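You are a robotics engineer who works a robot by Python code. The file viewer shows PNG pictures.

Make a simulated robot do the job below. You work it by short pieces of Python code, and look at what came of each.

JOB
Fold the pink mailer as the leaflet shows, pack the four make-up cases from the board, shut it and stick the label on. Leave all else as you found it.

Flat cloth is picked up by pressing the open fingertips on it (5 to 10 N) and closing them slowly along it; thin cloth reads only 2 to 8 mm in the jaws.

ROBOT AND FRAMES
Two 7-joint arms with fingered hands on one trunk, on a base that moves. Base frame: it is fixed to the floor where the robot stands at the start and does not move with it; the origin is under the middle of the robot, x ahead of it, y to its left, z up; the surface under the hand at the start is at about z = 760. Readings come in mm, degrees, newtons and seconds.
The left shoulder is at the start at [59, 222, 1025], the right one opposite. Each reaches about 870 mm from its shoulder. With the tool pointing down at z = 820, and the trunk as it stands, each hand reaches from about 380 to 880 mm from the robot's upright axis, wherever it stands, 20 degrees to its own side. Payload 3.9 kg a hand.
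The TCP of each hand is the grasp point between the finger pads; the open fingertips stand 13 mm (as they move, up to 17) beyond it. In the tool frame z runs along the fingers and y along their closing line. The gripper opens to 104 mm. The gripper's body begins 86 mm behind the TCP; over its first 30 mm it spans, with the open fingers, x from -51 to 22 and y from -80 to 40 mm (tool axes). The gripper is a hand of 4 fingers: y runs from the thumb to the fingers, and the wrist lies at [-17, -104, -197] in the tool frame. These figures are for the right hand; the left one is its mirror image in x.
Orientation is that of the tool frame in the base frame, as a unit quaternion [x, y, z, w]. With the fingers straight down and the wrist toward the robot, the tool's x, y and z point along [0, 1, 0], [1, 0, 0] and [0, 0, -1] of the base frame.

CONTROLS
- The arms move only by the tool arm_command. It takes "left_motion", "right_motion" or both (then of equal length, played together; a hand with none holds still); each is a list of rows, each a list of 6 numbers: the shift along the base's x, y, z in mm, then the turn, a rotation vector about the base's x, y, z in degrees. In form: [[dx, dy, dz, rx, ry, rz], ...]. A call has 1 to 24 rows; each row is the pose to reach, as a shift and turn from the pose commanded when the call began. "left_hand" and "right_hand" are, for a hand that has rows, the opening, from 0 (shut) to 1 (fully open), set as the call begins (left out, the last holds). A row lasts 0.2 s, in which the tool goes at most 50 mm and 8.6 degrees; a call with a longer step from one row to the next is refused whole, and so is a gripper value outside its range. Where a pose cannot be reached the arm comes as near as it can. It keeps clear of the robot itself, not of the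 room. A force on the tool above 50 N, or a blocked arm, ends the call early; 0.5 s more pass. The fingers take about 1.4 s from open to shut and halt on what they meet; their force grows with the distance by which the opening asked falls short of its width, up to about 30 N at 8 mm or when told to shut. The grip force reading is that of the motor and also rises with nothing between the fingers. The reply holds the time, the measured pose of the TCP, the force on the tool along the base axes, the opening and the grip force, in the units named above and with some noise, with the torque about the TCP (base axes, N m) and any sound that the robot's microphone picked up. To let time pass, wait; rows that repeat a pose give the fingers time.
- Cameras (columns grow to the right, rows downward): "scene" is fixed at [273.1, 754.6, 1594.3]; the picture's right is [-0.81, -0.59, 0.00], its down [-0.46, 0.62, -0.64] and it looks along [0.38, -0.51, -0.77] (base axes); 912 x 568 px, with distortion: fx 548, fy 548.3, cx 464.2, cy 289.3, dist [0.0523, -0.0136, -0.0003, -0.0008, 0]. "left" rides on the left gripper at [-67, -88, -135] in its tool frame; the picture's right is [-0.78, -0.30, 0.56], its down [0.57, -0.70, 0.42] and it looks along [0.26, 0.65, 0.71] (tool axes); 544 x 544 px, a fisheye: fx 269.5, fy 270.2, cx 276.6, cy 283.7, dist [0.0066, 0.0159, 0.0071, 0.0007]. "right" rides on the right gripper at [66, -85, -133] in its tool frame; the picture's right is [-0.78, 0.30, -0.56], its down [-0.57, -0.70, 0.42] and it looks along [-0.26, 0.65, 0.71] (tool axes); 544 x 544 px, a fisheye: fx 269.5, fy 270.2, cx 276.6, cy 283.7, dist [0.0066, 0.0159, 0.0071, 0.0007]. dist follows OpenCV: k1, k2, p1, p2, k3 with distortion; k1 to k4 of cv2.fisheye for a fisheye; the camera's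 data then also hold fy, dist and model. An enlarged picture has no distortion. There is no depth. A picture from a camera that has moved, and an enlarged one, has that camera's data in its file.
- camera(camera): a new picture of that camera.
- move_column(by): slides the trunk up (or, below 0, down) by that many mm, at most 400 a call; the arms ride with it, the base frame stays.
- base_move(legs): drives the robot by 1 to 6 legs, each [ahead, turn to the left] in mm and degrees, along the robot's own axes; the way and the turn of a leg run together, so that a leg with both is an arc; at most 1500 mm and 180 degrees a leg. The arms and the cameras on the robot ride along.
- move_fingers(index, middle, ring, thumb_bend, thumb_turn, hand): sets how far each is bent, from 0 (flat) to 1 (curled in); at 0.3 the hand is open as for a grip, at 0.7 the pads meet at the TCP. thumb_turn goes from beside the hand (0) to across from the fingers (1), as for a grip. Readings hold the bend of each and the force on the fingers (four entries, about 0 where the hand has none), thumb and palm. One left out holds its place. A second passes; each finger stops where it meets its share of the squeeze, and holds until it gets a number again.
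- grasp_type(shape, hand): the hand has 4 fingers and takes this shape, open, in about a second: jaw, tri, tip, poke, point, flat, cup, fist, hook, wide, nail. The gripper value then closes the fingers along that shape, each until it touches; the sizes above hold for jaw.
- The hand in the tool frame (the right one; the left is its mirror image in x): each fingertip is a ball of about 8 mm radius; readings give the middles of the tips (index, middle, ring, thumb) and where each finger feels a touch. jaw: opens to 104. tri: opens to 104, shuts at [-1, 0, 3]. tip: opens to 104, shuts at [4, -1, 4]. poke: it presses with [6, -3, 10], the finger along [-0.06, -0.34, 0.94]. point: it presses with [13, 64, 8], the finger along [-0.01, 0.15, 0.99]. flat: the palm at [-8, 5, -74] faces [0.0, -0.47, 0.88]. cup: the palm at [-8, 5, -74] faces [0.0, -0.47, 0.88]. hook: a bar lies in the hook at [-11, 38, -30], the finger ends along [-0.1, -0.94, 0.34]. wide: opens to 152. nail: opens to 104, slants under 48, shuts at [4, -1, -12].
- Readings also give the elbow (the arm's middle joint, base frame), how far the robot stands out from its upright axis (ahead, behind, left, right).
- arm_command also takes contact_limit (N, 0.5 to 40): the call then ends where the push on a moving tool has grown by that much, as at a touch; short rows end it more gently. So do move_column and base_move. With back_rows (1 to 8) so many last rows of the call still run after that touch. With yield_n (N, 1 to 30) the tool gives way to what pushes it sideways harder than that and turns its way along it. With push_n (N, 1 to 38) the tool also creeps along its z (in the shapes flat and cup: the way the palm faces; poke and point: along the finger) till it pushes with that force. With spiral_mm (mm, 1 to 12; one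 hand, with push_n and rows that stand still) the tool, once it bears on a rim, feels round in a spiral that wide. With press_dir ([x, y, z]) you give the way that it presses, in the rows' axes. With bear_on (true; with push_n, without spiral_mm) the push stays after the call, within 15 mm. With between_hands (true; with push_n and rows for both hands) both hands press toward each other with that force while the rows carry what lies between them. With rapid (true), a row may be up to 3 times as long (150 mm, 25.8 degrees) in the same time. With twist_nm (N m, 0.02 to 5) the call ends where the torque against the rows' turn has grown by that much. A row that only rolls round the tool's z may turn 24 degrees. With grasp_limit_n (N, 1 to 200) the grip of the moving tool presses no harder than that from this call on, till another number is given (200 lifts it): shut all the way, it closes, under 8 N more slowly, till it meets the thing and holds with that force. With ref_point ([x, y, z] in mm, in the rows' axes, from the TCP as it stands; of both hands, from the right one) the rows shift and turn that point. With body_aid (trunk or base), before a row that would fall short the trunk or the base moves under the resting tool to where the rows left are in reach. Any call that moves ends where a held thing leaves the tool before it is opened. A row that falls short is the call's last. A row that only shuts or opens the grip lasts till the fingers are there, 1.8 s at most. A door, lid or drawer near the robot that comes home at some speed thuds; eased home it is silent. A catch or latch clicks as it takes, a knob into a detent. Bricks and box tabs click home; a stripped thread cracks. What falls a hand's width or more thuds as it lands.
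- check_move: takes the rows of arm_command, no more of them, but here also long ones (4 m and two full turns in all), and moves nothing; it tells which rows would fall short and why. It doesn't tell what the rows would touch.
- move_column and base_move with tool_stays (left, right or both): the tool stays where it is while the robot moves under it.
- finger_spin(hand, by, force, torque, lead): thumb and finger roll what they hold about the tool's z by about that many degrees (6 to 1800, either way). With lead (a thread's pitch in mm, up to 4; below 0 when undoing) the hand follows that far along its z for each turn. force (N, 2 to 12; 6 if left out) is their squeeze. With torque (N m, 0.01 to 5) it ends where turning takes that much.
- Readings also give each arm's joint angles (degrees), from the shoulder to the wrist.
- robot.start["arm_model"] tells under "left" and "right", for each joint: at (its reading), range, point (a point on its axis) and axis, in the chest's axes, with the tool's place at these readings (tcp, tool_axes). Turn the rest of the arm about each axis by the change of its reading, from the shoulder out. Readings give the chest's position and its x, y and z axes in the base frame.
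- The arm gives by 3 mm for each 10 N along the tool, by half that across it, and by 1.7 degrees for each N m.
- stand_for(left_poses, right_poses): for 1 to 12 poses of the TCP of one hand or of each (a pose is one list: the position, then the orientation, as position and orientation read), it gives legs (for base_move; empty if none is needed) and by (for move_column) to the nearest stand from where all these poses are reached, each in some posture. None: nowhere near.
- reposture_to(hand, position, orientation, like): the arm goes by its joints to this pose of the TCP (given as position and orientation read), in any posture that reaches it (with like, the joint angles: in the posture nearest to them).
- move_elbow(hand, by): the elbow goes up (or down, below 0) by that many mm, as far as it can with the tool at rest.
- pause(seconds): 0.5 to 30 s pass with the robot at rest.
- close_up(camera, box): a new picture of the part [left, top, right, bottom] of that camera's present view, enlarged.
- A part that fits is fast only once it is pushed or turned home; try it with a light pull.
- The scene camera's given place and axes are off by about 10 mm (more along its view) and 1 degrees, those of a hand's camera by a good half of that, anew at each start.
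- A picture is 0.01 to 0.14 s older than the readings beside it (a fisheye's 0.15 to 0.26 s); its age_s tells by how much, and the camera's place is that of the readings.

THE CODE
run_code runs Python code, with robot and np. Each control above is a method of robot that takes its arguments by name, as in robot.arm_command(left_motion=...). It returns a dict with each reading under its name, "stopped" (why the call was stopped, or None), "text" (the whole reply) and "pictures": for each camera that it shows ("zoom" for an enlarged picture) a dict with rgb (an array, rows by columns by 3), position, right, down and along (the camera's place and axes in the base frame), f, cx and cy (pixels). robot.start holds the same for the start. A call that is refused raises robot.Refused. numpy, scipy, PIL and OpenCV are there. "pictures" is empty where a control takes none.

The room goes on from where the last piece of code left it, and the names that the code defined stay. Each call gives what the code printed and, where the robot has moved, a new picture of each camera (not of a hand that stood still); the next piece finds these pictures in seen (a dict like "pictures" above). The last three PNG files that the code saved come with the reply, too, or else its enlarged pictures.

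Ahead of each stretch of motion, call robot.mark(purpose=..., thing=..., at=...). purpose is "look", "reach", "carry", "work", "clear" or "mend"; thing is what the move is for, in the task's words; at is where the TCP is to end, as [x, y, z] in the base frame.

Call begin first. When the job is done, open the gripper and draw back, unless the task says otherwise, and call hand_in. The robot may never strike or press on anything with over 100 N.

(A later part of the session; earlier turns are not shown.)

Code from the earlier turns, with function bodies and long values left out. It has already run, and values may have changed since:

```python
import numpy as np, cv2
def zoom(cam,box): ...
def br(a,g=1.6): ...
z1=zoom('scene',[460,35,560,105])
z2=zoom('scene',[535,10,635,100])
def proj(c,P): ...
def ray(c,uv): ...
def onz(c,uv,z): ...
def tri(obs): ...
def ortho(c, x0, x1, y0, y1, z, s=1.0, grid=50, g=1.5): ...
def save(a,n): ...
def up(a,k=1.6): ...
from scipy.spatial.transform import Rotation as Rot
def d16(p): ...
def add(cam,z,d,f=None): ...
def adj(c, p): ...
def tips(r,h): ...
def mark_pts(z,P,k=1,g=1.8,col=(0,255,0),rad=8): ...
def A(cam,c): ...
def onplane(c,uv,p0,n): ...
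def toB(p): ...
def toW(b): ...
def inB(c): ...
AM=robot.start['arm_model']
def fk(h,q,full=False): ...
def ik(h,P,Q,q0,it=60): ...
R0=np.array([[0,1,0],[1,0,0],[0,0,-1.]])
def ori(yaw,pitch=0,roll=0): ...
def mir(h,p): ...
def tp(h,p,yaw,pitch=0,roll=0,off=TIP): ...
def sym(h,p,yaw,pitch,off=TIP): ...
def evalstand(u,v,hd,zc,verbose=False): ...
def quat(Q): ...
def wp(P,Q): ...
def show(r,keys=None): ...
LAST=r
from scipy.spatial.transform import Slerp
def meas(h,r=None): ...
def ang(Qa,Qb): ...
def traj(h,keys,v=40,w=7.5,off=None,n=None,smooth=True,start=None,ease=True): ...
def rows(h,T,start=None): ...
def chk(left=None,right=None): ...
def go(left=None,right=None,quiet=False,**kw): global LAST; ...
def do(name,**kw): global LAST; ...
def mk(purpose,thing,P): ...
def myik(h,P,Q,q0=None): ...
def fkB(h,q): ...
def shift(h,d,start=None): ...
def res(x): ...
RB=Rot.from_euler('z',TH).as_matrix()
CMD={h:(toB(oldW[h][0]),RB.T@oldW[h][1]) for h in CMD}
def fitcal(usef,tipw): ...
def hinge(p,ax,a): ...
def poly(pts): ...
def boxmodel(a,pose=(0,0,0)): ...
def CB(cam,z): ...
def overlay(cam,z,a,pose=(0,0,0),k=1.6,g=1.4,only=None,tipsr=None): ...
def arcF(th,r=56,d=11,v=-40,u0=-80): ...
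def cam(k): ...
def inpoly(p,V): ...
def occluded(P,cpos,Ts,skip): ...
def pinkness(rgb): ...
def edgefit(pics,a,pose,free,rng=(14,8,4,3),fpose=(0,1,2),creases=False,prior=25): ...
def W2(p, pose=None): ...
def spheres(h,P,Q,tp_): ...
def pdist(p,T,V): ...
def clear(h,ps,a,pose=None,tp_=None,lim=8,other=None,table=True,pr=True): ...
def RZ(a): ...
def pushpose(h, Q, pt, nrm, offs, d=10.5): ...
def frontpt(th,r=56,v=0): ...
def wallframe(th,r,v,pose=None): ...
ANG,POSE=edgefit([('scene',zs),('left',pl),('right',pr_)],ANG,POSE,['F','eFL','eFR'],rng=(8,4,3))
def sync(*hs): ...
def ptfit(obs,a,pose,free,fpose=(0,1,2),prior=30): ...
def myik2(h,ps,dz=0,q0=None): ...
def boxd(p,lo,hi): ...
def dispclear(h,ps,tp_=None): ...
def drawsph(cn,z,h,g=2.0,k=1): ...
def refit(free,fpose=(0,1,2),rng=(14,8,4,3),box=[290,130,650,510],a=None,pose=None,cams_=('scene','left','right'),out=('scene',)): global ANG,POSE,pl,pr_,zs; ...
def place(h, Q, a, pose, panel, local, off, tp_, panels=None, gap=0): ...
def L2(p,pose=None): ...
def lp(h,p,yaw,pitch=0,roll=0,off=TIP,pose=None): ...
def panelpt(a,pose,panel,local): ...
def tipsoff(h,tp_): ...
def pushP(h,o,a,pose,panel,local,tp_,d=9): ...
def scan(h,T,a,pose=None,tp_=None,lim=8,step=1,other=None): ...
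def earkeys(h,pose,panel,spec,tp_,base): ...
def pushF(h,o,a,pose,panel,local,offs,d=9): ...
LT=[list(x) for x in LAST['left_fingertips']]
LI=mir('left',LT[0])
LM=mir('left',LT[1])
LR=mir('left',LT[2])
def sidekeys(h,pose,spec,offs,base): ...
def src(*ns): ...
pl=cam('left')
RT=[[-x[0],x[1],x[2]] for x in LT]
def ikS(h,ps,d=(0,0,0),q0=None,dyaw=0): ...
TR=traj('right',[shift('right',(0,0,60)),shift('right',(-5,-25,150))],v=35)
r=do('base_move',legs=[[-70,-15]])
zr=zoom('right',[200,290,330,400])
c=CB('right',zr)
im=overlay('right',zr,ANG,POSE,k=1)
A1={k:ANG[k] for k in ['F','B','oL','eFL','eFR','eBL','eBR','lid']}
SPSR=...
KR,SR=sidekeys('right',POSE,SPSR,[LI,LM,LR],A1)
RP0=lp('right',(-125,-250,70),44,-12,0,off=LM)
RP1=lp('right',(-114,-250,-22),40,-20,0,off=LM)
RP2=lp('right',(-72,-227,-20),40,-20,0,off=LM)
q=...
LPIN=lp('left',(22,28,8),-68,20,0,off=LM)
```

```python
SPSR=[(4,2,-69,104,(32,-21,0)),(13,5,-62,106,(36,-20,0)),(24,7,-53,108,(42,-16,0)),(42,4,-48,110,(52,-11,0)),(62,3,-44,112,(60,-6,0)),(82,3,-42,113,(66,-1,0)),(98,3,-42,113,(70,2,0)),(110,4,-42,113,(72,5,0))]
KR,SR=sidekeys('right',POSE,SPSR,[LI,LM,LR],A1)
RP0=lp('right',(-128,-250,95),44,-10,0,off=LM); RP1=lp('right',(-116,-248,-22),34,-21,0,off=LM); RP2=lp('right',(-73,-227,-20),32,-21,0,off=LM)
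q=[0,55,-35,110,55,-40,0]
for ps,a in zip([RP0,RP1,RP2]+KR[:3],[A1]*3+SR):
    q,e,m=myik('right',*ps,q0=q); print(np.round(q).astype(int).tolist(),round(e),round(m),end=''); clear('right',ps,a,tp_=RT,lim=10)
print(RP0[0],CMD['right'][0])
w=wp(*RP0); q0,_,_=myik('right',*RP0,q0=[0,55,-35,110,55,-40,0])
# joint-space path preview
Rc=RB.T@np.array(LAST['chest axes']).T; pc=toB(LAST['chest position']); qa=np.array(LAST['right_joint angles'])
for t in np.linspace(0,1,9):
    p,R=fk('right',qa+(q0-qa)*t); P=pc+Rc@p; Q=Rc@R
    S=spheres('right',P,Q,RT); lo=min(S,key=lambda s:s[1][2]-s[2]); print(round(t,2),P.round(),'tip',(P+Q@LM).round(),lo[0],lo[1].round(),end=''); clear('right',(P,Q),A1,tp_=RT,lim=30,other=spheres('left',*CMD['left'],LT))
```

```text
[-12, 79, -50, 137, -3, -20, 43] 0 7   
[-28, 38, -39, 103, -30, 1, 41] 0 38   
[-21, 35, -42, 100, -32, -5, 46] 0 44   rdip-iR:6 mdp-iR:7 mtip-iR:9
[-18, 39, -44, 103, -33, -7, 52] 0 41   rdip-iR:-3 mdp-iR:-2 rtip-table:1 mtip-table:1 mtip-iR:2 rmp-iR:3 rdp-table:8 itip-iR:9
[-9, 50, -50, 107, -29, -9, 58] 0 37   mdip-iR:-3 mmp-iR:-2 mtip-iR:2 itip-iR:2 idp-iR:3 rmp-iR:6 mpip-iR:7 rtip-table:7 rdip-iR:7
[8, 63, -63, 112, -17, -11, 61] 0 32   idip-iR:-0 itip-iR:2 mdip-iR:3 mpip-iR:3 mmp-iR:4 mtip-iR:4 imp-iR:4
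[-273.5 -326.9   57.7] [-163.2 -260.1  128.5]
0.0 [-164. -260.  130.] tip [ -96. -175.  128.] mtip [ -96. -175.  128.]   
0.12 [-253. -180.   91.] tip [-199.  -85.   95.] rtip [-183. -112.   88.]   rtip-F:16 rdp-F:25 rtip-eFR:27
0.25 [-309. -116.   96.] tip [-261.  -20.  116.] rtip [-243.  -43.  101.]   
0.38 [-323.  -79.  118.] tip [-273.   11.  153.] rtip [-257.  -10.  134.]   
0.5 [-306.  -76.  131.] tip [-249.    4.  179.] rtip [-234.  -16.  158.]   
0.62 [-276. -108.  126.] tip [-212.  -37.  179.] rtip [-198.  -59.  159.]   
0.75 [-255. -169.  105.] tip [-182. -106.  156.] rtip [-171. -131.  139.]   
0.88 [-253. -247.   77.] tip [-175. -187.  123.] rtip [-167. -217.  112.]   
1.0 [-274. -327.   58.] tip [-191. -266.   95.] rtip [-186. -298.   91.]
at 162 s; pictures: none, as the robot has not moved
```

```python
def jpath(h,q1,tp_,a,n=11,pr=False):
    Rc=RB.T@np.array(LAST['chest axes']).T; pc=toB(LAST['chest position']); qa=np.array(LAST[h+'_joint angles']); mn=999; Ln=0; pv=None; zmin=999
    for t in np.linspace(0,1,n):
        p,R=fk(h,qa+(q1-qa)*t); P=pc+Rc@p; Q=Rc@R
        o=clear(h,(P,Q),a,tp_=tp_,lim=100,pr=False); d=min([v[1] for v in o.values()]+[100]); mn=min(mn,d)
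        X=P+Q@mir(h,LM)
        if pv is not None: Ln+=np.linalg.norm(X-pv)
        pv=X
        if pr: print(round(t,1),X.round(),round(d))
    return round(mn),round(Ln)
for pt,yw,pi in[((-128,-250,95),44,-10),((-128,-240,120),50,0),((-128,-240,110),44,8),((-128,-240,110),55,10),((-135,-240,130),40,15)]:
    ps=lp('right',pt,yw,pi,0,off=LM)
    for seed in([0,55,-35,110,55,-40,0],[50,60,-80,125,60,-40,-10],[70,50,-100,125,70,-40,0]):
        q,e,m=myik('right',*ps,q0=seed); print(pt,yw,pi,np.round(q).astype(int).tolist(),round(e),round(m),jpath('right',q,RT,A1))
```

```text
(-128, -250, 95) 44 -10 [-12, 79, -50, 137, -3, -20, 43] 0 7 (17, 630)
(-128, -250, 95) 44 -10 [3, 86, -66, 134, -24, -16, 70] 0 10 (14, 511)
(-128, -250, 95) 44 -10 [9, 87, -72, 133, -31, -16, 79] 0 11 (14, 470)
(-128, -240, 120) 50 0 [-11, 77, -36, 144, 35, -43, 12] 46 0 (16, 743)
(-128, -240, 120) 50 0 [22, 93, -73, 144, 20, -29, 37] 41 0 (17, 472)
(-128, -240, 120) 50 0 [35, 94, -87, 144, 14, -26, 44] 35 0 (18, 399)
(-128, -240, 110) 44 8 [-12, 59, -34, 144, 30, -68, 12] 54 0 (21, 884)
(-128, -240, 110) 44 8 [14, 85, -60, 144, 28, -49, 35] 75 0 (15, 588)
(-128, -240, 110) 44 8 [30, 89, -78, 144, 25, -44, 43] 78 0 (17, 482)
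(-128, -240, 110) 55 10 [-5, 64, -31, 144, 46, -67, 1] 28 0 (19, 821)
(-128, -240, 110) 55 10 [19, 86, -56, 144, 47, -48, 16] 47 0 (18, 575)
(-128, -240, 110) 55 10 [34, 90, -74, 144, 44, -42, 22] 52 0 (19, 476)
(-135, -240, 130) 40 15 [-7, 53, -34, 144, 31, -87, 18] 83 0 (26, 918)
(-135, -240, 130) 40 15 [8, 78, -45, 144, 39, -69, 34] 117 0 (14, 710)
(-135, -240, 130) 40 15 [30, 90, -67, 144, 39, -58, 43] 143 0 (18, 568)
at 162 s; pictures: none, as the robot has not moved
```

```python
TRa=traj('right',[RP0,RP1,RP2]+KR,v=35)
r=chk(right=TRa)
for d in[(-50,-30,0),(-60,-40,-10),(-40,-20,20)]:
    print(d,myik2('right',shift('right',d)))
T=traj('right',[shift('right',(-60,-40,-10))]); r=chk(right=T)
```

```text
check: right hand would fall short: row 2, 3, 4 (row 2: joint 3, 5 at its end (1 is at the shoulder); short by 22.0 mm and 3.0 degrees; another posture of the arm reaches the last pose; with body_aid the robot looks for a place from which the rows are in reach)
right fingertips at the last pose, as now bent (base frame): [[385.0, 267.0, 873.0], [416.0, 265.0, 873.0], [430.0, 238.0, 872.0], [237.0, 209.0, 956.0]]
(-50, -30, 0) [136, 29, -147, 136, 150, 17, -21] e32 m0
(-60, -40, -10) [134, 30, -147, 137, 152, 19, -25] e38 m0
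(-40, -20, 20) [139, 29, -147, 137, 146, 14, -15] e25 m0
check: right hand would fall short: row 2 (row 2: joint 3, 5 at its end (1 is at the shoulder); short by 21.0 mm and 0.0 degrees; another posture of the arm reaches the last pose; with body_aid the robot looks for a place from which the rows are in reach)
right fingertips at the last pose, as now bent (base frame): [[302.0, 185.0, 882.0], [332.0, 176.0, 880.0], [339.0, 146.0, 881.0], [152.0, 169.0, 978.0]]
at 162 s; pictures: scene
```

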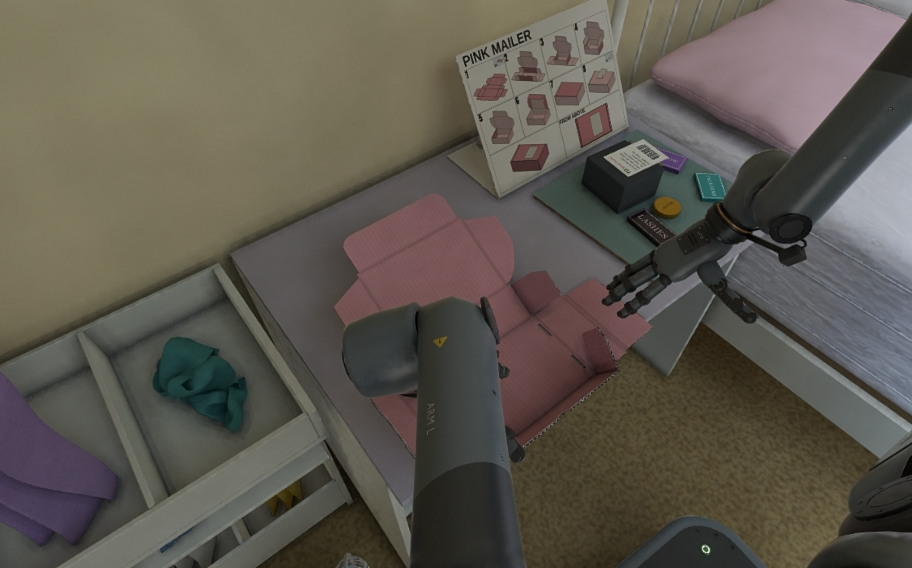

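```python
rng_=np.random.default_rng(0); res=[]
def ik0(h,ps,q0):
    Rc=RB.T@np.array(LAST['chest axes']).T; pc=toB(LAST['chest position'])
    return ik(h,(ps[0]-pc)@Rc,Rc.T@ps[1],q0,10) 
for pt,yw,pi in[((-128,-250,130),44,-20),((-110,-230,150),50,-15),((-90,-220,160),55,-10),((-60,-200,150),60,0),((-60,-200,170),55,-5)]:
    ps=lp('right',pt,yw,pi,0,off=LM)
    for seed in([0,55,-35,110,55,-40,0],[50,60,-80,125,60,-40,-10],[70,70,-100,125,70,-30,0]):
        q,e,m=myik('right',*ps,q0=seed); print(pt,yw,pi,np.round(q).astype(int).tolist(),round(e),round(m),jpath('right',q,RT,A1))
```

```text
(-128, -250, 130) 44 -20 [-25, 74, -39, 134, -15, -8, 47] 0 10 (17, 726)
(-128, -250, 130) 44 -20 [-22, 76, -40, 130, -39, -4, 75] 0 14 (25, 705)
(-128, -250, 130) 44 -20 [-21, 77, -39, 128, -49, -3, 87] 0 16 (28, 708)
(-110, -230, 150) 50 -15 [-6, 83, -48, 141, 12, -16, 33] 0 3 (22, 613)
(-110, -230, 150) 50 -15 [11, 90, -66, 136, -23, -8, 73] 0 8 (21, 494)
(-110, -230, 150) 50 -15 [16, 91, -70, 134, -33, -7, 85] 0 10 (21, 474)
(-90, -220, 160) 55 -10 [-7, 71, -31, 144, 51, -38, -3] 0 0 (19, 766)
(-90, -220, 160) 55 -10 [31, 91, -77, 142, 24, -16, 34] 0 2 (19, 427)
(-90, -220, 160) 55 -10 [46, 92, -94, 140, 8, -11, 51] 0 4 (24, 337)
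(-60, -200, 150) 60 0 [10, 61, -35, 138, 57, -59, -5] 0 6 (17, 774)
(-60, -200, 150) 60 0 [31, 78, -59, 139, 59, -41, 6] 0 5 (20, 540)
(-60, -200, 150) 60 0 [44, 82, -73, 139, 57, -35, 12] 0 5 (20, 445)
(-60, -200, 170) 55 -5 [3, 60, -31, 141, 51, -56, -1] 0 3 (18, 831)
(-60, -200, 170) 55 -5 [29, 82, -61, 142, 47, -34, 19] 0 2 (21, 528)
(-60, -200, 170) 55 -5 [46, 86, -80, 142, 41, -27, 28] 0 2 (21, 414)
at 162 s; pictures: none, as the robot has not moved
```

```python
mk('reach','right side wall of the mailer',RP1[0])
r=do('move_column',by=40); sync()
RP0=lp('right',(-118,-240,135),48,-14,0,off=LM)
q,e,m=myik('right',*RP0,q0=[50,60,-80,125,60,-40,-10]); print(q,e,m,jpath('right',q,RT,A1))
w=wp(*RP0)
r=do('reposture_to',hand='right',position=w[:3],orientation=w[3:],like=q.round(1).tolist()); show(r); sync()
TRa=traj('right',[RP1,RP2]+KR,v=35); r=chk(right=TRa)
```

```text
[ -1.5  80.9 -59.4 129.6 -21.4  -9.3  62.9] 3.0600768747667567e-13 14.386586404738182 (52, 553)
left tcpB [-114.2  154.3  227.3] idx [-108.6   61.6  226.9] F [-0.5 -0.9  0. ] w 163.8 ff [0.0, 0.0, 0.0, 0.0, 0.0, 0.0] q [14, 102, -25, 122, 114, -56, -48]
right tcpB [-257.5 -320.4   90.3] idx [-212.2 -248.5  128.3] F [-0.3 -0.5  0.3] w 163.6 ff [0.0, 0.0, 0.0, 0.0, 0.1, 0.1] q [-2, 80, -59, 130, -18, -10, 59]
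t 167.4 stopped None chest [-66.6, 344.0, 1259.2] []
check: every row is in reach
right fingertips at the last pose, as now bent (base frame): [[385.0, 267.0, 872.0], [417.0, 266.0, 872.0], [431.0, 238.0, 872.0], [238.0, 210.0, 955.0]]
at 167 s; pictures: scene, right, left
```

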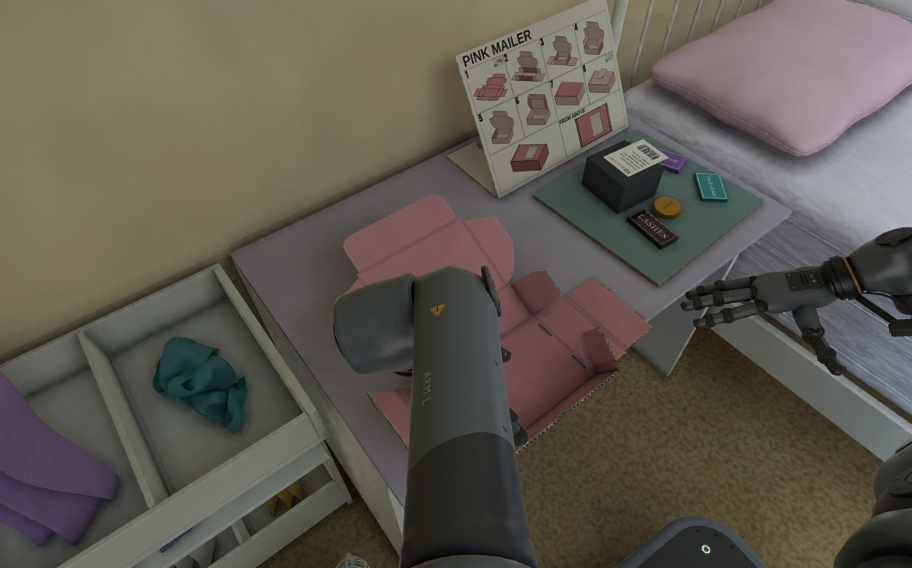

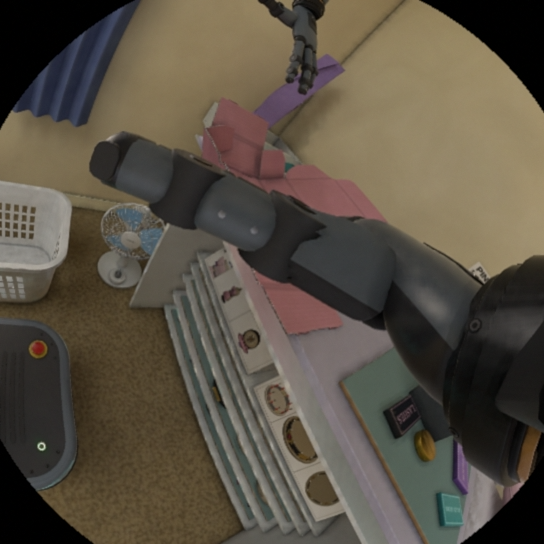

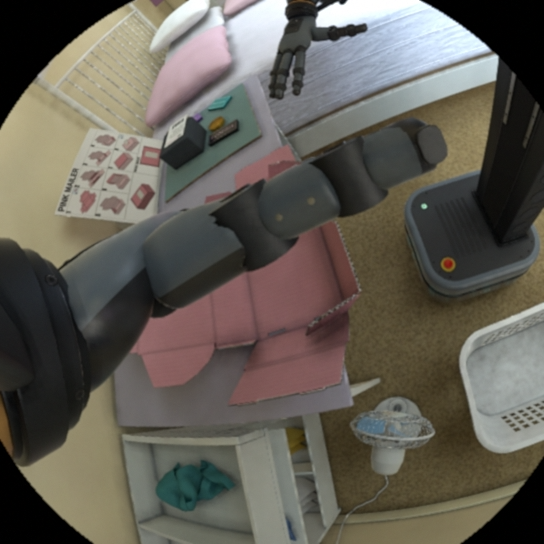

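```python
zsB=zoom('scene',[570,120,750,280])
LP0=lp('left',(18,30,70),-68,18,0,off=LM); LP1=lp('left',(22,28,13),-68,20,0,off=LM)
TL=traj('left',[LP0,LP1],v=30); TR=traj('right',[RP1],v=30,n=len(TL))
scan('left',TL,A1,tp_=LT,lim=8); scan('right',TR,A1,tp_=RT,lim=12)
mk('reach','base of the mailer (to hold it down) and right side wall',LP1[0])
r=go(left=TL,right=TR)
mk('work','hold the base of the mailer down',LP1[0])
r=go(left=[CMD['left']]*3,push_n=18,press_dir=[0,0,-1],bear_on=True)
print([L2(p) for p in toB(tips(r,'left'))])
```

```text
7 mtip-base:4 mtip-table:6
left tcpB [-83.3 103.9  31.3] idx [-66.   13.6  18.5] F [0.2 0.  0.1] w 163.8 ff [0.0, 0.0, 0.0, 0.0, 0.0, 0.0] q [22, 66, -49, 104, 70, -56, -28]
right tcpB [-263.3 -306.4  -77.8] idx [-205.9 -250.8  -30. ] F [ 0.1  0.1 -0.5] w 163.6 ff [0.0, 0.1, 0.0, 0.0, 0.1, 0.0] q [-28, 31, -37, 93, -34, 6, 40]
t 169.5 stopped None chest [-66.8, 343.9, 1259.2] ["left joints allow a turn about the tool's z of: [160.0, -190.0]", "right joints allow a turn about the tool's z of: [40.0, -300.0]"]
left tcpB [-81.8 103.7  19.6] idx [-64.3  13.    9.5] F [-1.9  2.8 10.1] w 163.8 ff [0.1, 10.2, 0.0, 0.1, 0.0, 0.1] q [21, 65, -49, 102, 70, -54, -30]
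right tcpB [-263.8 -306.1  -77.7] idx [-206.4 -250.5  -29.9] F [ 0.   0.2 -1.1] w 163.6 ff [0.0, 0.0, 0.1, 0.0, 0.1, 0.1] q [-28, 31, -37, 93, -34, 6, 40]
t 170.6 stopped None chest [-68.4, 344.6, 1258.4] ["left joints allow a turn about the tool's z of: [160.0, -230.0]"]
[array([-7.6, 31.7,  9.5]), array([23.9, 25.9,  6.4]), array([41.2, 55.5, 10.3]), array([-132.8,   96.3,  117.9])]
at 171 s; pictures: scene, right, left, 274_zoom.png
```

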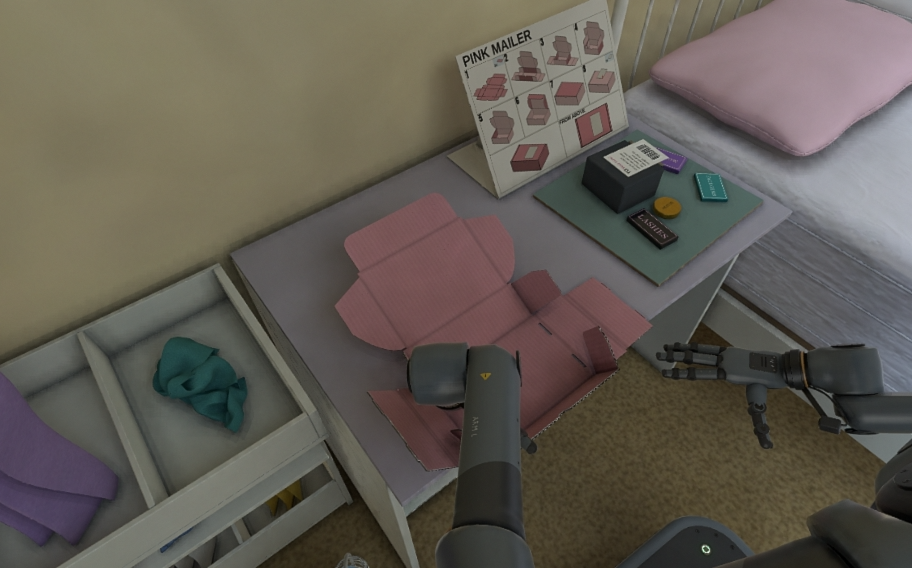

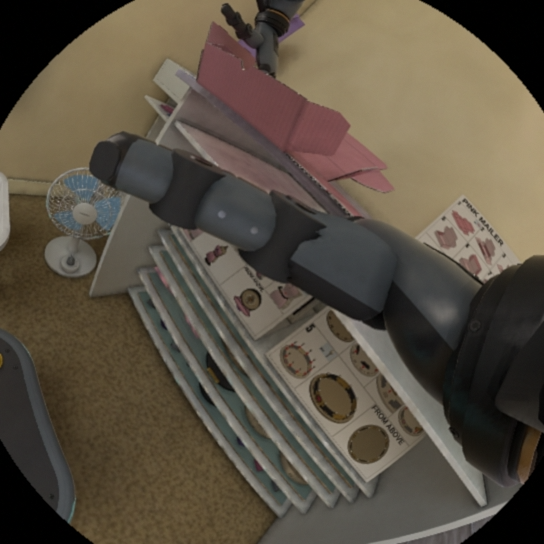

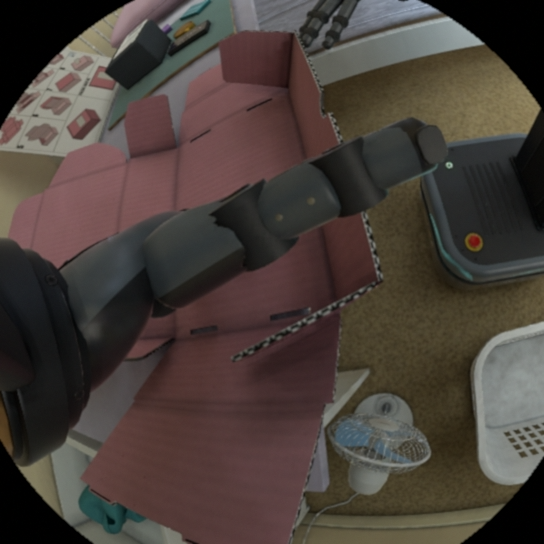

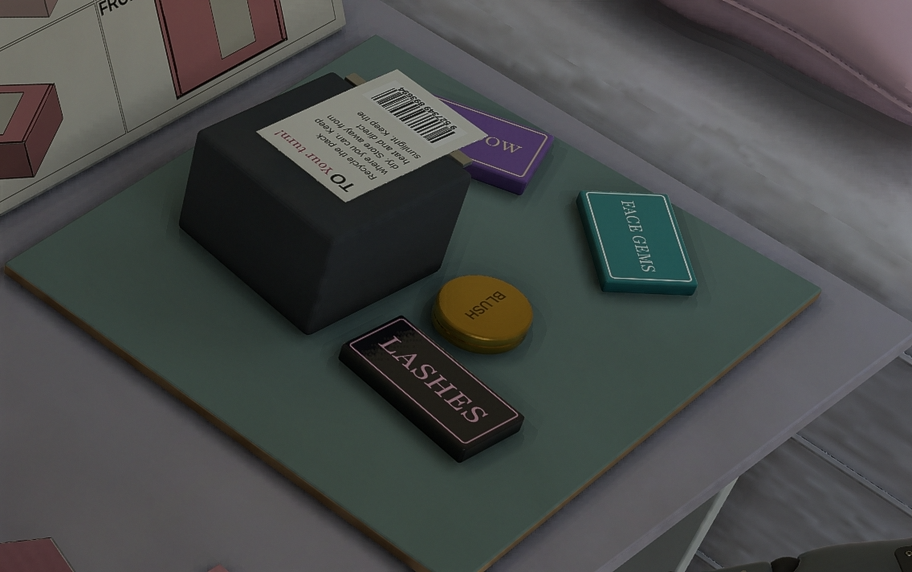

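```python
T1=traj('right',[RP2,KR[0]],v=14,w=4)
T2=traj('right',KR[1:4],v=11,w=3,start=KR[0])
mk('work','right side wall of the mailer',KR[-1][0])
r=go(right=T1+T2)
zs=zoom('scene',[290,130,690,530])
```

```text
left tcpB [-79.4 100.9  13.8] idx [-60.    6.1   7.2] F [-1.2  2.9 17.5] w 164.3 ff [3.3, 6.4, 7.8, 0.1, 0.0, 0.0] q [20, 64, -49, 101, 70, -51, -31]
right tcpB [-166.5 -303.8   32.4] idx [-124.8 -228.1   67.5] F [-1.6 -1.  -1.3] w 164.3 ff [1.5, 0.1, 0.0, 0.0, 0.0, 0.1] q [31, 67, -84, 110, -8, -8, 60]
t 174.5 stopped None chest [-69.2, 344.5, 1259.6] ["right joints allow a turn about the tool's z of: [160.0, -300.0]"]
at 175 s; pictures: scene, right, left, 279_zoom.png
```

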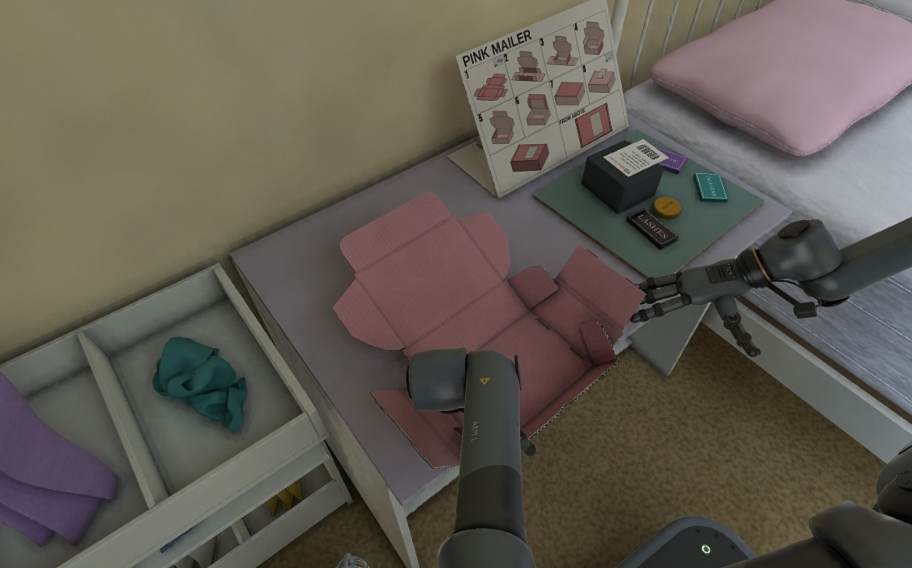

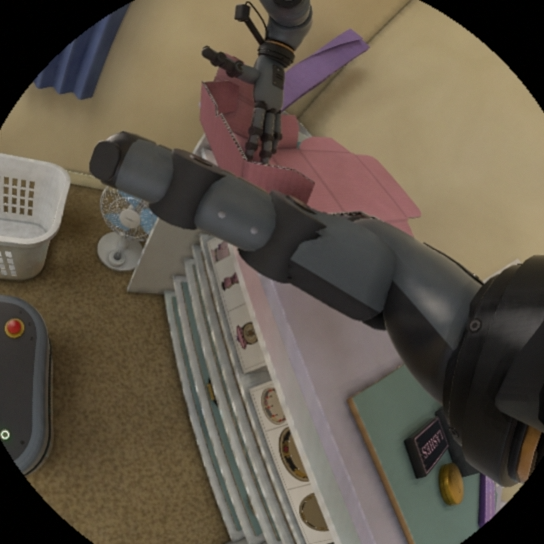

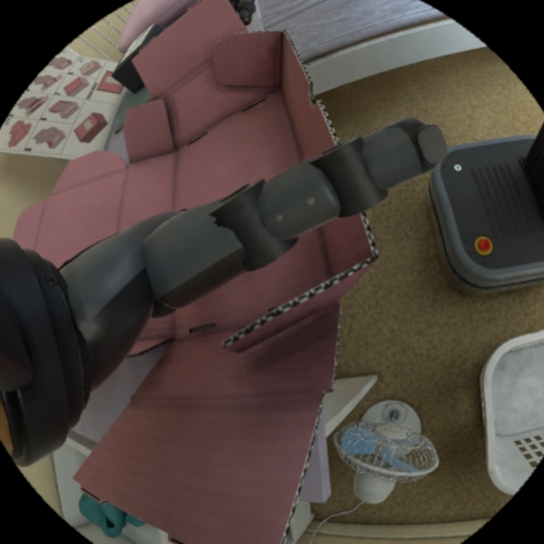

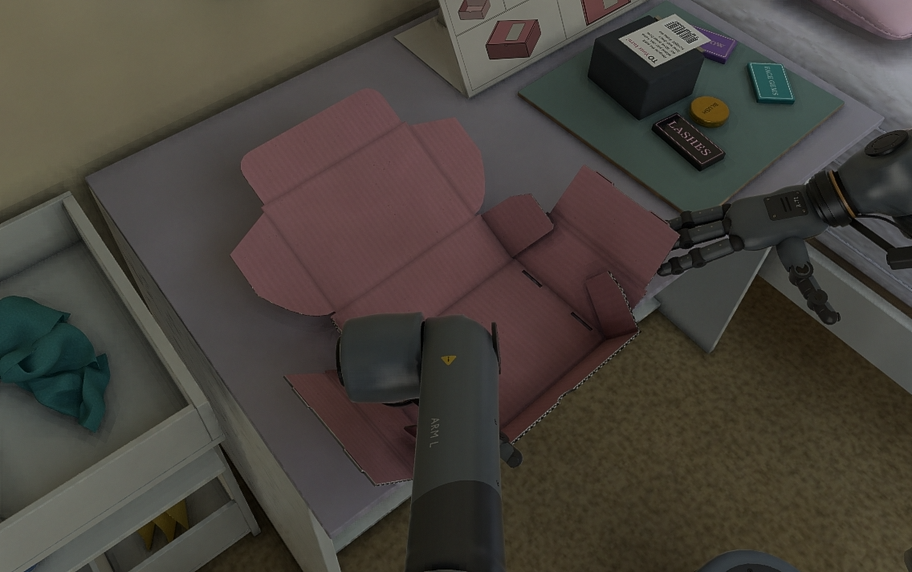

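```python
refit(['F','B','oL','oR','iR','eFR','eBR'],a=dict(oR=42,mR=2,iR=4),pose=[-54,-20,1.5],rng=(12,6,4,3),box=[290,130,690,530],out=('scene','left'))
print([L2(p) for p in toB(tips(LAST,'right'))])
```

```text
fit n 722 med 0.5 pose [-50.8 -25.5   1. ] {'F': (np.float64(64.4), 0.1), 'B': (np.float64(28.9), 0.0), 'oL': (np.float64(49.4), 0.1), 'oR': (np.float64(45.0), 0.7), 'iR': (np.float64(6.0), 1.6), 'eFR': (np.float64(71.6), 0.4), 'eBR': (np.float64(56.5), 0.7)}
[array([ -77.5, -201.3,   67.5]), array([ -46.6, -206.2,   73.7]), array([ -36. , -235. ,   67.1]), array([-243. , -253.5,  110.2])]
at 175 s; pictures: a.png, b.png
```

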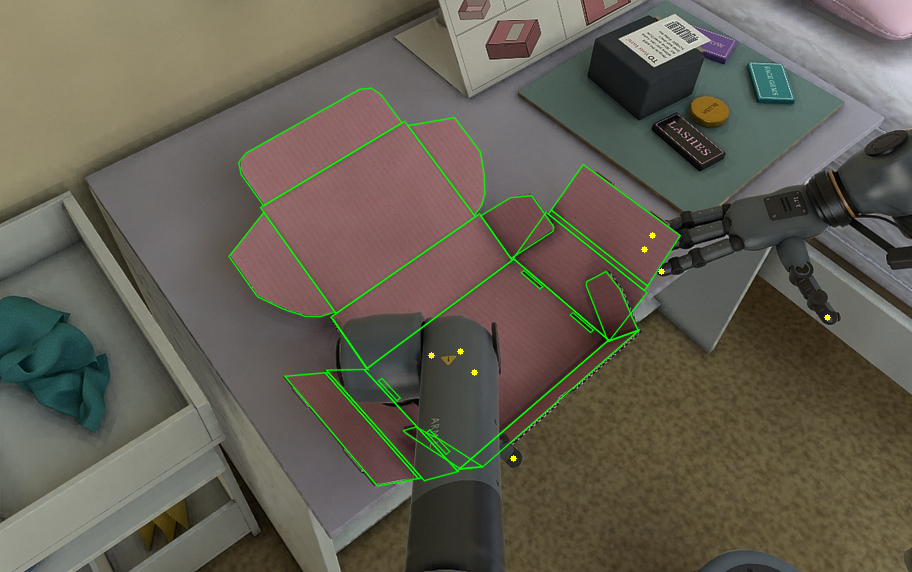

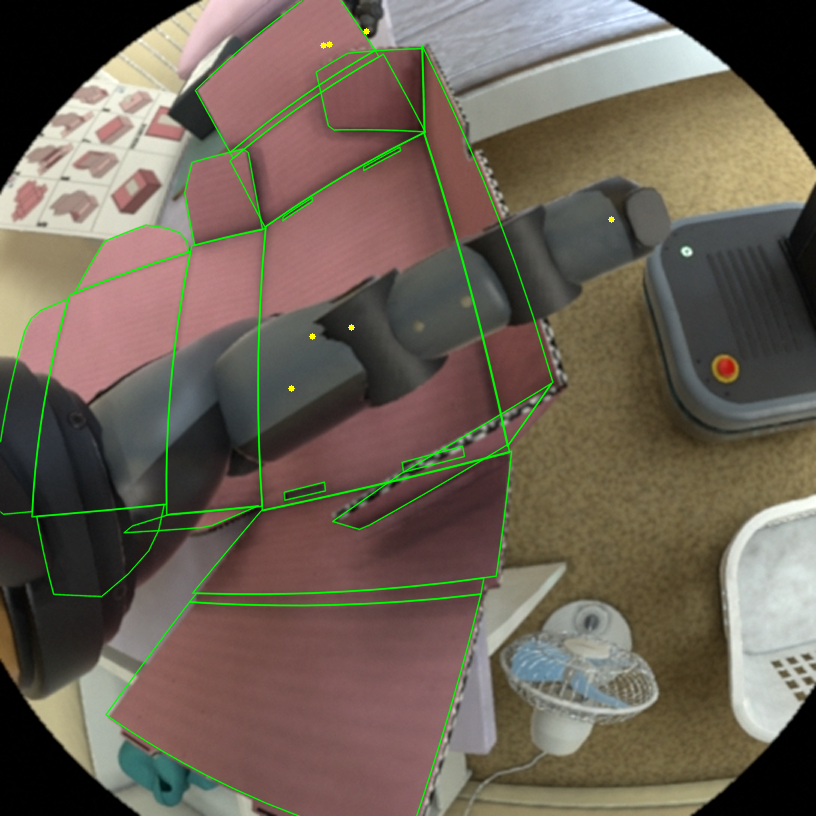

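```python
A1.update(F=64.4,B=29,oL=49.4)
spec=[(62,3,-42,111,(59,-5,0)),(82,3,-36,112,(66,1,0)),(100,3,-32,112,(71,5,0)),(114,4,-30,112,(74,9,0)),(125,4,-30,112,(76,12,0))]
KR2,SR2=sidekeys('right',POSE,spec,[LI,LM,LR],A1)
q=LAST['right_joint angles']; oth=spheres('left',*meas('left'),LAST['left_fingertips'])
for ps,a in zip(KR2,SR2):
    q,e,m=myik('right',*ps,q0=q); print(np.round(q).astype(int).tolist(),round(e),round(m),end=''); clear('right',ps,a,tp_=RT,lim=10,other=oth)
clear('left',meas('left'),SR2[-1],lim=40)
T=traj('right',KR2,v=15,w=4); print(len(T)); r=chk(right=T)
```

```text
[63, 67, -109, 113, 24, -6, 42] 0 31   itip-iR:2 mtip-iR:2 idp-iR:6 mdp-iR:7
[56, 63, -87, 117, 66, -30, -2] 0 27   mtip-iR:2 itip-iR:4 mdp-iR:10
[48, 53, -72, 114, 67, -47, -10] 0 30   mtip-iR:1 itip-iR:7
[48, 45, -69, 110, 66, -56, -11] 0 34   mtip-iR:2 itip-iR:8
[50, 40, -70, 106, 65, -60, -11] 0 38   mtip-iR:1 itip-iR:9
   mtip-base:-3 rtip-base:-1 itip-base:-1 mtip-table:-1 rtip-table:1 itip-table:1 mdp-base:8 idp-base:10 mdp-table:10
12
check: every row is in reach
right fingertips at the last pose, as now bent (base frame): [[410.0, 279.0, 863.0], [441.0, 280.0, 861.0], [458.0, 253.0, 861.0], [274.0, 214.0, 959.0]]
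at 175 s; pictures: scene
```

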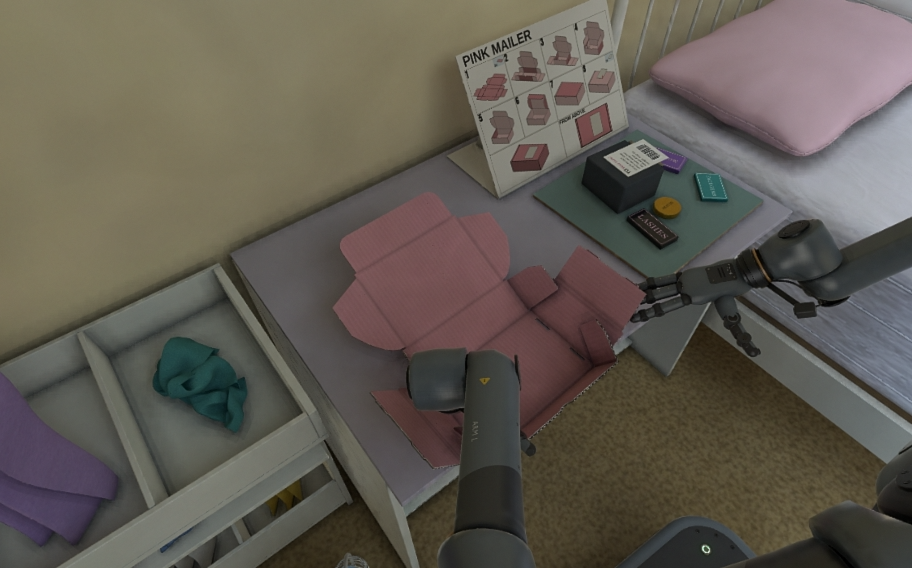

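```python
spec=[(62,3,-42,113,(58,0,0)),(82,3,-36,112,(65,6,0)),(100,3,-32,112,(70,9,0)),(114,4,-30,112,(74,11,0)),(124,4,-30,112,(76,12,0))]
KR2,SR2=sidekeys('right',POSE,spec,[LI,LM,LR],A1)
T=traj('right',KR2,v=13,w=3.5)
mk('work','right side wall of the mailer',KR2[-1][0])
r=go(right=T)
zs=zoom('scene',[290,130,690,530])
```

```text
left tcpB [-79.4 100.8  13.8] idx [-59.6   6.1   7.2] F [-0.3  2.3 17. ] w 164.4 ff [3.4, 7.1, 6.6, 0.1, 0.0, 0.0] q [20, 64, -49, 101, 70, -51, -31]
right tcpB [-110.9 -194.2  103.6] idx [-103.6  -82.1  118.3] F [-0.  -2.8  1.1] w 167.5 ff [0.0, 2.2, 0.0, 0.1, 0.1, 0.0] q [109, 28, -143, 102, 34, 7, 66]
t 178.0 stopped None chest [-69.2, 344.3, 1259.6] ["right joints allow a turn about the tool's z of: [160.0, -150.0]"]
at 178 s; pictures: scene, right, 287_zoom.png
```

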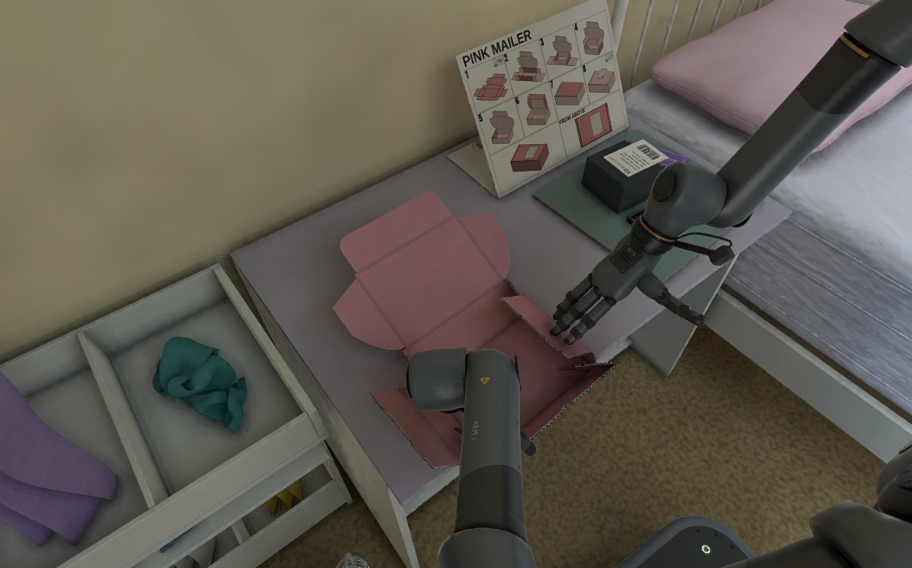

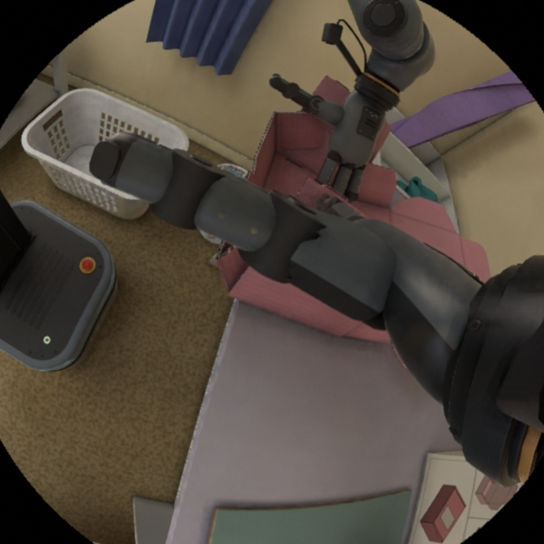

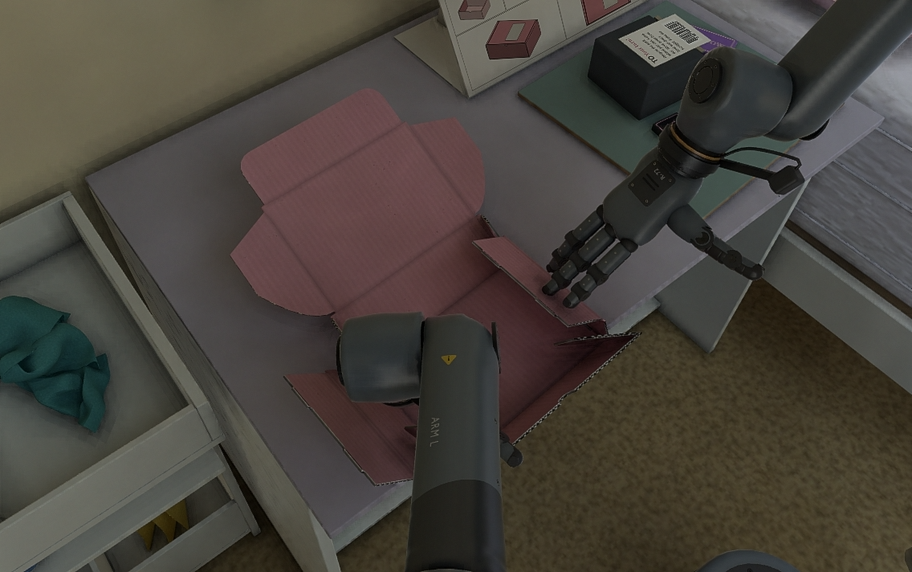

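```python
def simik(h,T,q0=None,W=None,pr=3):
    Rc=RB.T@np.array(LAST['chest axes']).T; pc=toB(LAST['chest position']); q=np.array(q0 if q0 is not None else LAST[h+'_joint angles'],float); rg=np.array(AM[h]['range'])
    Wi=np.diag(1/np.array(W if W is not None else [1]*7,float)); out=[]
    p,R=fk(h,q); pv=(pc+Rc@p,Rc@R)
    for j,ps in enumerate(T):
        sl=Slerp([0,1],Rot.from_matrix([pv[1],ps[1]]))
        for t in np.linspace(0,1,7)[1:]:
            P=((pv[0]*(1-t)+ps[0]*t)-pc)@Rc; Q=Rc.T@sl(t).as_matrix()
            for k in range(2):
                p,R,pts,axs=fk(h,q,True); e=np.r_[(P-p)/200,Rot.from_matrix(Q@R.T).as_rotvec()]
                J=np.vstack([np.cross(axs,p-pts).T/200,axs.T]); q=np.clip(q+np.degrees(Wi@J.T@np.linalg.solve(J@Wi@J.T+0.001*np.eye(6),e)),rg[:,0],rg[:,1])
        pv=ps; out.append(q.copy())
        if pr and (j%pr==pr-1 or j==len(T)-1): print('   ',j,q.round().astype(int).tolist(),'e%.0f'%(np.linalg.norm(e)*200))
    return out
_=simik('right',T,q0=[31,67,-84,110,-8,-8,60])
spec=[(112,3,-30,112,(74,12,0)),(98,3,-30,112,(70,12,0)),(82,2,-30,114,(66,9,0)),(68,1,-30,120,(62,6,0)),(56,0,-30,128,(60,4,0))]
KB,SB=sidekeys('right',POSE,spec,[LI,LM,LR],A1); TB=traj('right',KB,v=18,w=4); print('back'); _=simik('right',TB)
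```

```text
2 [59, 68, -107, 112, 5, -8, 60] e0
    5 [85, 61, -128, 113, 18, -5, 60] e0
    8 [100, 48, -138, 111, 26, -1, 63] e0
    11 [106, 36, -142, 107, 30, 4, 66] e0
    14 [108, 28, -143, 101, 32, 7, 68] e0
back
    2 [110, 36, -144, 108, 33, 4, 66] e0
    5 [100, 51, -139, 112, 27, -1, 61] e0
    8 [89, 61, -133, 111, 22, -1, 58] e0
at 178 s; pictures: none, as the robot has not moved
```

```python
def simelbow(h,q0,by,step=2.):
    Rc=RB.T@np.array(LAST['chest axes']).T; q=np.array(q0,float); rg=np.array(AM[h]['range']); P,Q,pts,axs=fk(h,q,True); z0=(Rc@pts[3])[2]; last=0; path=[]
    for it in range(400):
        p,R,pts,axs=fk(h,q,True); z=(Rc@pts[3])[2]-z0
        if abs(z-last)>=30: path.append((round(z),q.round().astype(int).tolist())); last=z
        if abs(z)>=abs(by): break
        J=np.vstack([np.cross(axs,p-pts).T/200,axs.T]); n=np.linalg.svd(J)[2][-1]
        dz=(Rc@(np.cross(axs[:3],pts[3]-pts[:3]).T@n[:3]))[2]; n*=np.sign(dz*by)
        e=np.r_[(P-p)/200,Rot.from_matrix(Q@R.T).as_rotvec()]
        q=q+n*step+np.degrees(J.T@np.linalg.solve(J@J.T+1e-4*np.eye(6),e))
        if np.any(q<rg[:,0]) or np.any(q>rg[:,1]): path.append('limit'); break
    print('  ',path); return q
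for yw,pi in[(60,4),(54,4),(50,4),(50,8)]:
    spec=[(112,3,-30,112,(72,12,0)),(98,3,-30,112,(66,12,0)),(82,2,-30,116,((66+yw)/2,9,0)),(68,1,-30,126,(yw+3,pi+1,0)),(57,0,-30,138,(yw,pi,0))]
    KB,SB=sidekeys('right',POSE,spec,[LI,LM,LR],A1); TB=traj('right',KB,v=18,w=4); print(yw,pi); o=simik('right',TB,pr=20); simelbow('right',o[-1],-150); clear('right',KB[-1],SB[-1],tp_=RT)
```

```text
60 4
    8 [92, 62, -135, 112, 22, 0, 59] e0
   [(-31, [82, 65, -121, 100, -45, 13, 121]), (-61, [71, 67, -105, 98, -65, 21, 135]), (-92, [60, 68, -90, 98, -76, 28, 140]), (-125, [49, 66, -75, 97, -84, 35, 142])]
   itip-iR:1 mtip-iR:2 idp-iR:2 mdp-iR:3
54 4
    8 [88, 64, -131, 115, 20, -7, 64] e0
   [(-32, [76, 68, -115, 119, 46, -17, 32]), (-62, [65, 70, -100, 120, 53, -24, 21]), (-95, [53, 70, -86, 120, 56, -31, 13]), (-125, [43, 68, -74, 120, 57, -38, 7])]
   itip-iR:1 idp-iR:2 mtip-iR:4 mdp-iR:5
50 4
    8 [86, 65, -129, 116, 18, -11, 68] e0
   [(-30, [75, 69, -114, 120, 37, -19, 43]), (-62, [63, 70, -99, 121, 46, -26, 30]), (-95, [51, 69, -85, 121, 50, -33, 21]), (-125, [41, 67, -73, 121, 51, -39, 15])]
   idp-iR:1 itip-iR:2 mtip-iR:6 mdp-iR:7
50 8
    8 [95, 60, -136, 117, 24, -10, 68] e0
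   [(-31, [84, 66, -122, 120, 43, -20, 44]), (-63, [73, 68, -108, 121, 50, -27, 32]), (-94, [62, 69, -95, 122, 53, -33, 24]), (-124, [52, 68, -82, 122, 54, -39, 19])]
   idp-iR:1 itip-iR:2 mdp-iR:7 mtip-iR:7
at 178 s; pictures: none, as the robot has not moved
```

```python
yw,pi=50,3
spec=[(112,3,-30,112,(72,12,0)),(98,3,-30,112,(66,12,0)),(82,2,-30,116,(58,8,0)),(68,1,-30,126,(53,4,0)),(52,0,-30,138,(yw,pi,0))]
KB,SB=sidekeys('right',POSE,spec,[LI,LM,LR],A1); TB=traj('right',KB,v=18,w=4)
mk('clear','right side wall of the mailer',KB[-1][0])
r=go(right=TB)
simelbow('right',r['right_joint angles'],-130)
```

```text
left tcpB [-79.6 101.5  12.8] idx [-60.4   6.7   7.2] F [-0.9  3.6 16.5] w 164.8 ff [3.9, 5.4, 6.8, 0.0, 0.0, 0.0] q [20, 64, -49, 101, 70, -51, -32]
right tcpB [-129.3 -322.7   88.9] idx [ -74.  -226.7  128.1] F [-0.8  0.5  0.2] w 167.6 ff [0.2, 0.0, 0.1, 0.1, 0.0, 0.0] q [81, 66, -126, 115, 16, -10, 66]
t 181.3 stopped None chest [-69.3, 344.9, 1259.5] ["right joints allow a turn about the tool's z of: [140.0, -360.0]"]
   [(-30, [70, 70, -110, 119, 37, -18, 40]), (-61, [58, 71, -95, 120, 45, -25, 27]), (-93, [46, 69, -81, 120, 50, -32, 18]), (-127, [35, 66, -68, 120, 51, -39, 11])]
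at 181 s; pictures: scene, right
```

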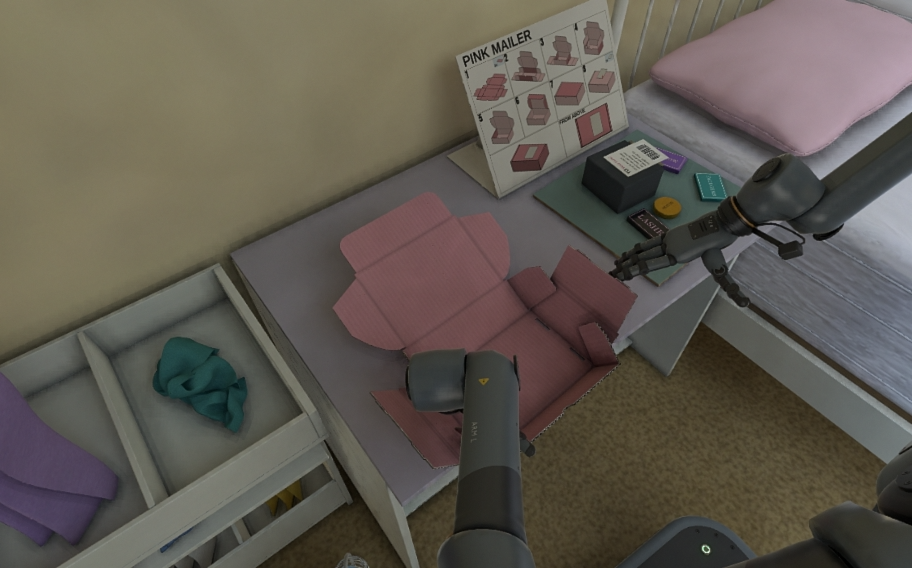

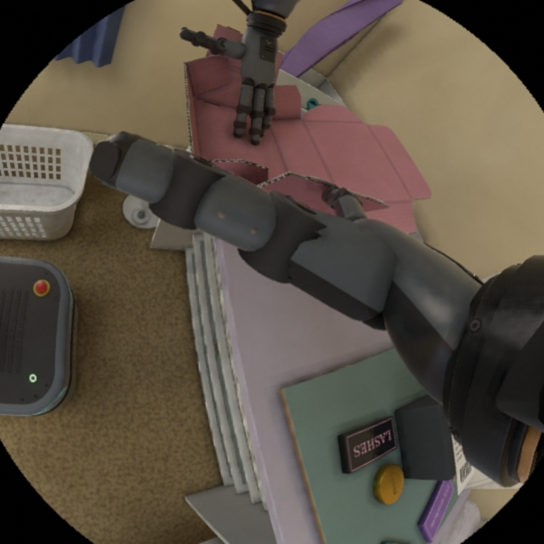

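```python
print(LAST['right_fingertips'],LAST['right_bend'],LAST['right_touch'],[L2(p) for p in toB(tips(LAST,'right'))])
print(Rot.from_matrix(meas('right')[1]@R0.T).as_euler('ZYX',degrees=True), KB[-1][0], KB[-1][0]+KB[-1][1]@LI)
z1=zoom('scene',[540,220,700,340]); save(br(z1['rgb'],1.6),'a.png')
z2=zoom('right',[250,130,420,280]); save(br(z2['rgb'],1.6),'b.png')
pl=cam('left'); save(up(br(pl['rgb'],1.6),1.5),'c.png')
```

```text
Traceback (most recent call last):
  File "code104", line 1, in <module>
    print(LAST['right_fingertips'],LAST['right_bend'],LAST['right_touch'],[L2(p) for p in toB(tips(LAST,'right'))])
                                                      ~~~~^^^^^^^^^^^^^^^
KeyError: 'right_touch'
at 181 s; pictures: none, as the robot has not moved
```

```python
print(LAST['right_fingertips'],LAST['right_bend'],[L2(p) for p in toB(tips(LAST,'right'))])
print(Rot.from_matrix(meas('right')[1]@R0.T).as_euler('ZYX',degrees=True), KB[-1][0], KB[-1][0]+KB[-1][1]@LI)
z1=zoom('scene',[540,220,700,340]); save(br(z1['rgb'],1.6),'a.png')
z2=zoom('right',[250,130,420,280]); save(br(z2['rgb'],1.6),'b.png')
pl=cam('left'); save(up(br(pl['rgb'],1.6),1.5),'c.png')
```

```text
[[17.7, 107.1, -44.9], [-11.2, 106.3, -20.5], [-37.8, 91.3, -17.4], [107.3, -46.1, -88.9]] [0.0, 0.0, 0.06, 0.0, 0.0] [array([ -26.7, -200.8,  128.1]), array([  -5.9, -221.1,  103.9]), array([   4.6, -249.9,  101.7]), array([-192.6, -257.9,  179.7])]
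[50.7  3.  -0.2] [-131.  -324.3   87.2] [ -84.7 -242.5  100.5]
at 181 s; pictures: a.png, b.png, c.png
```

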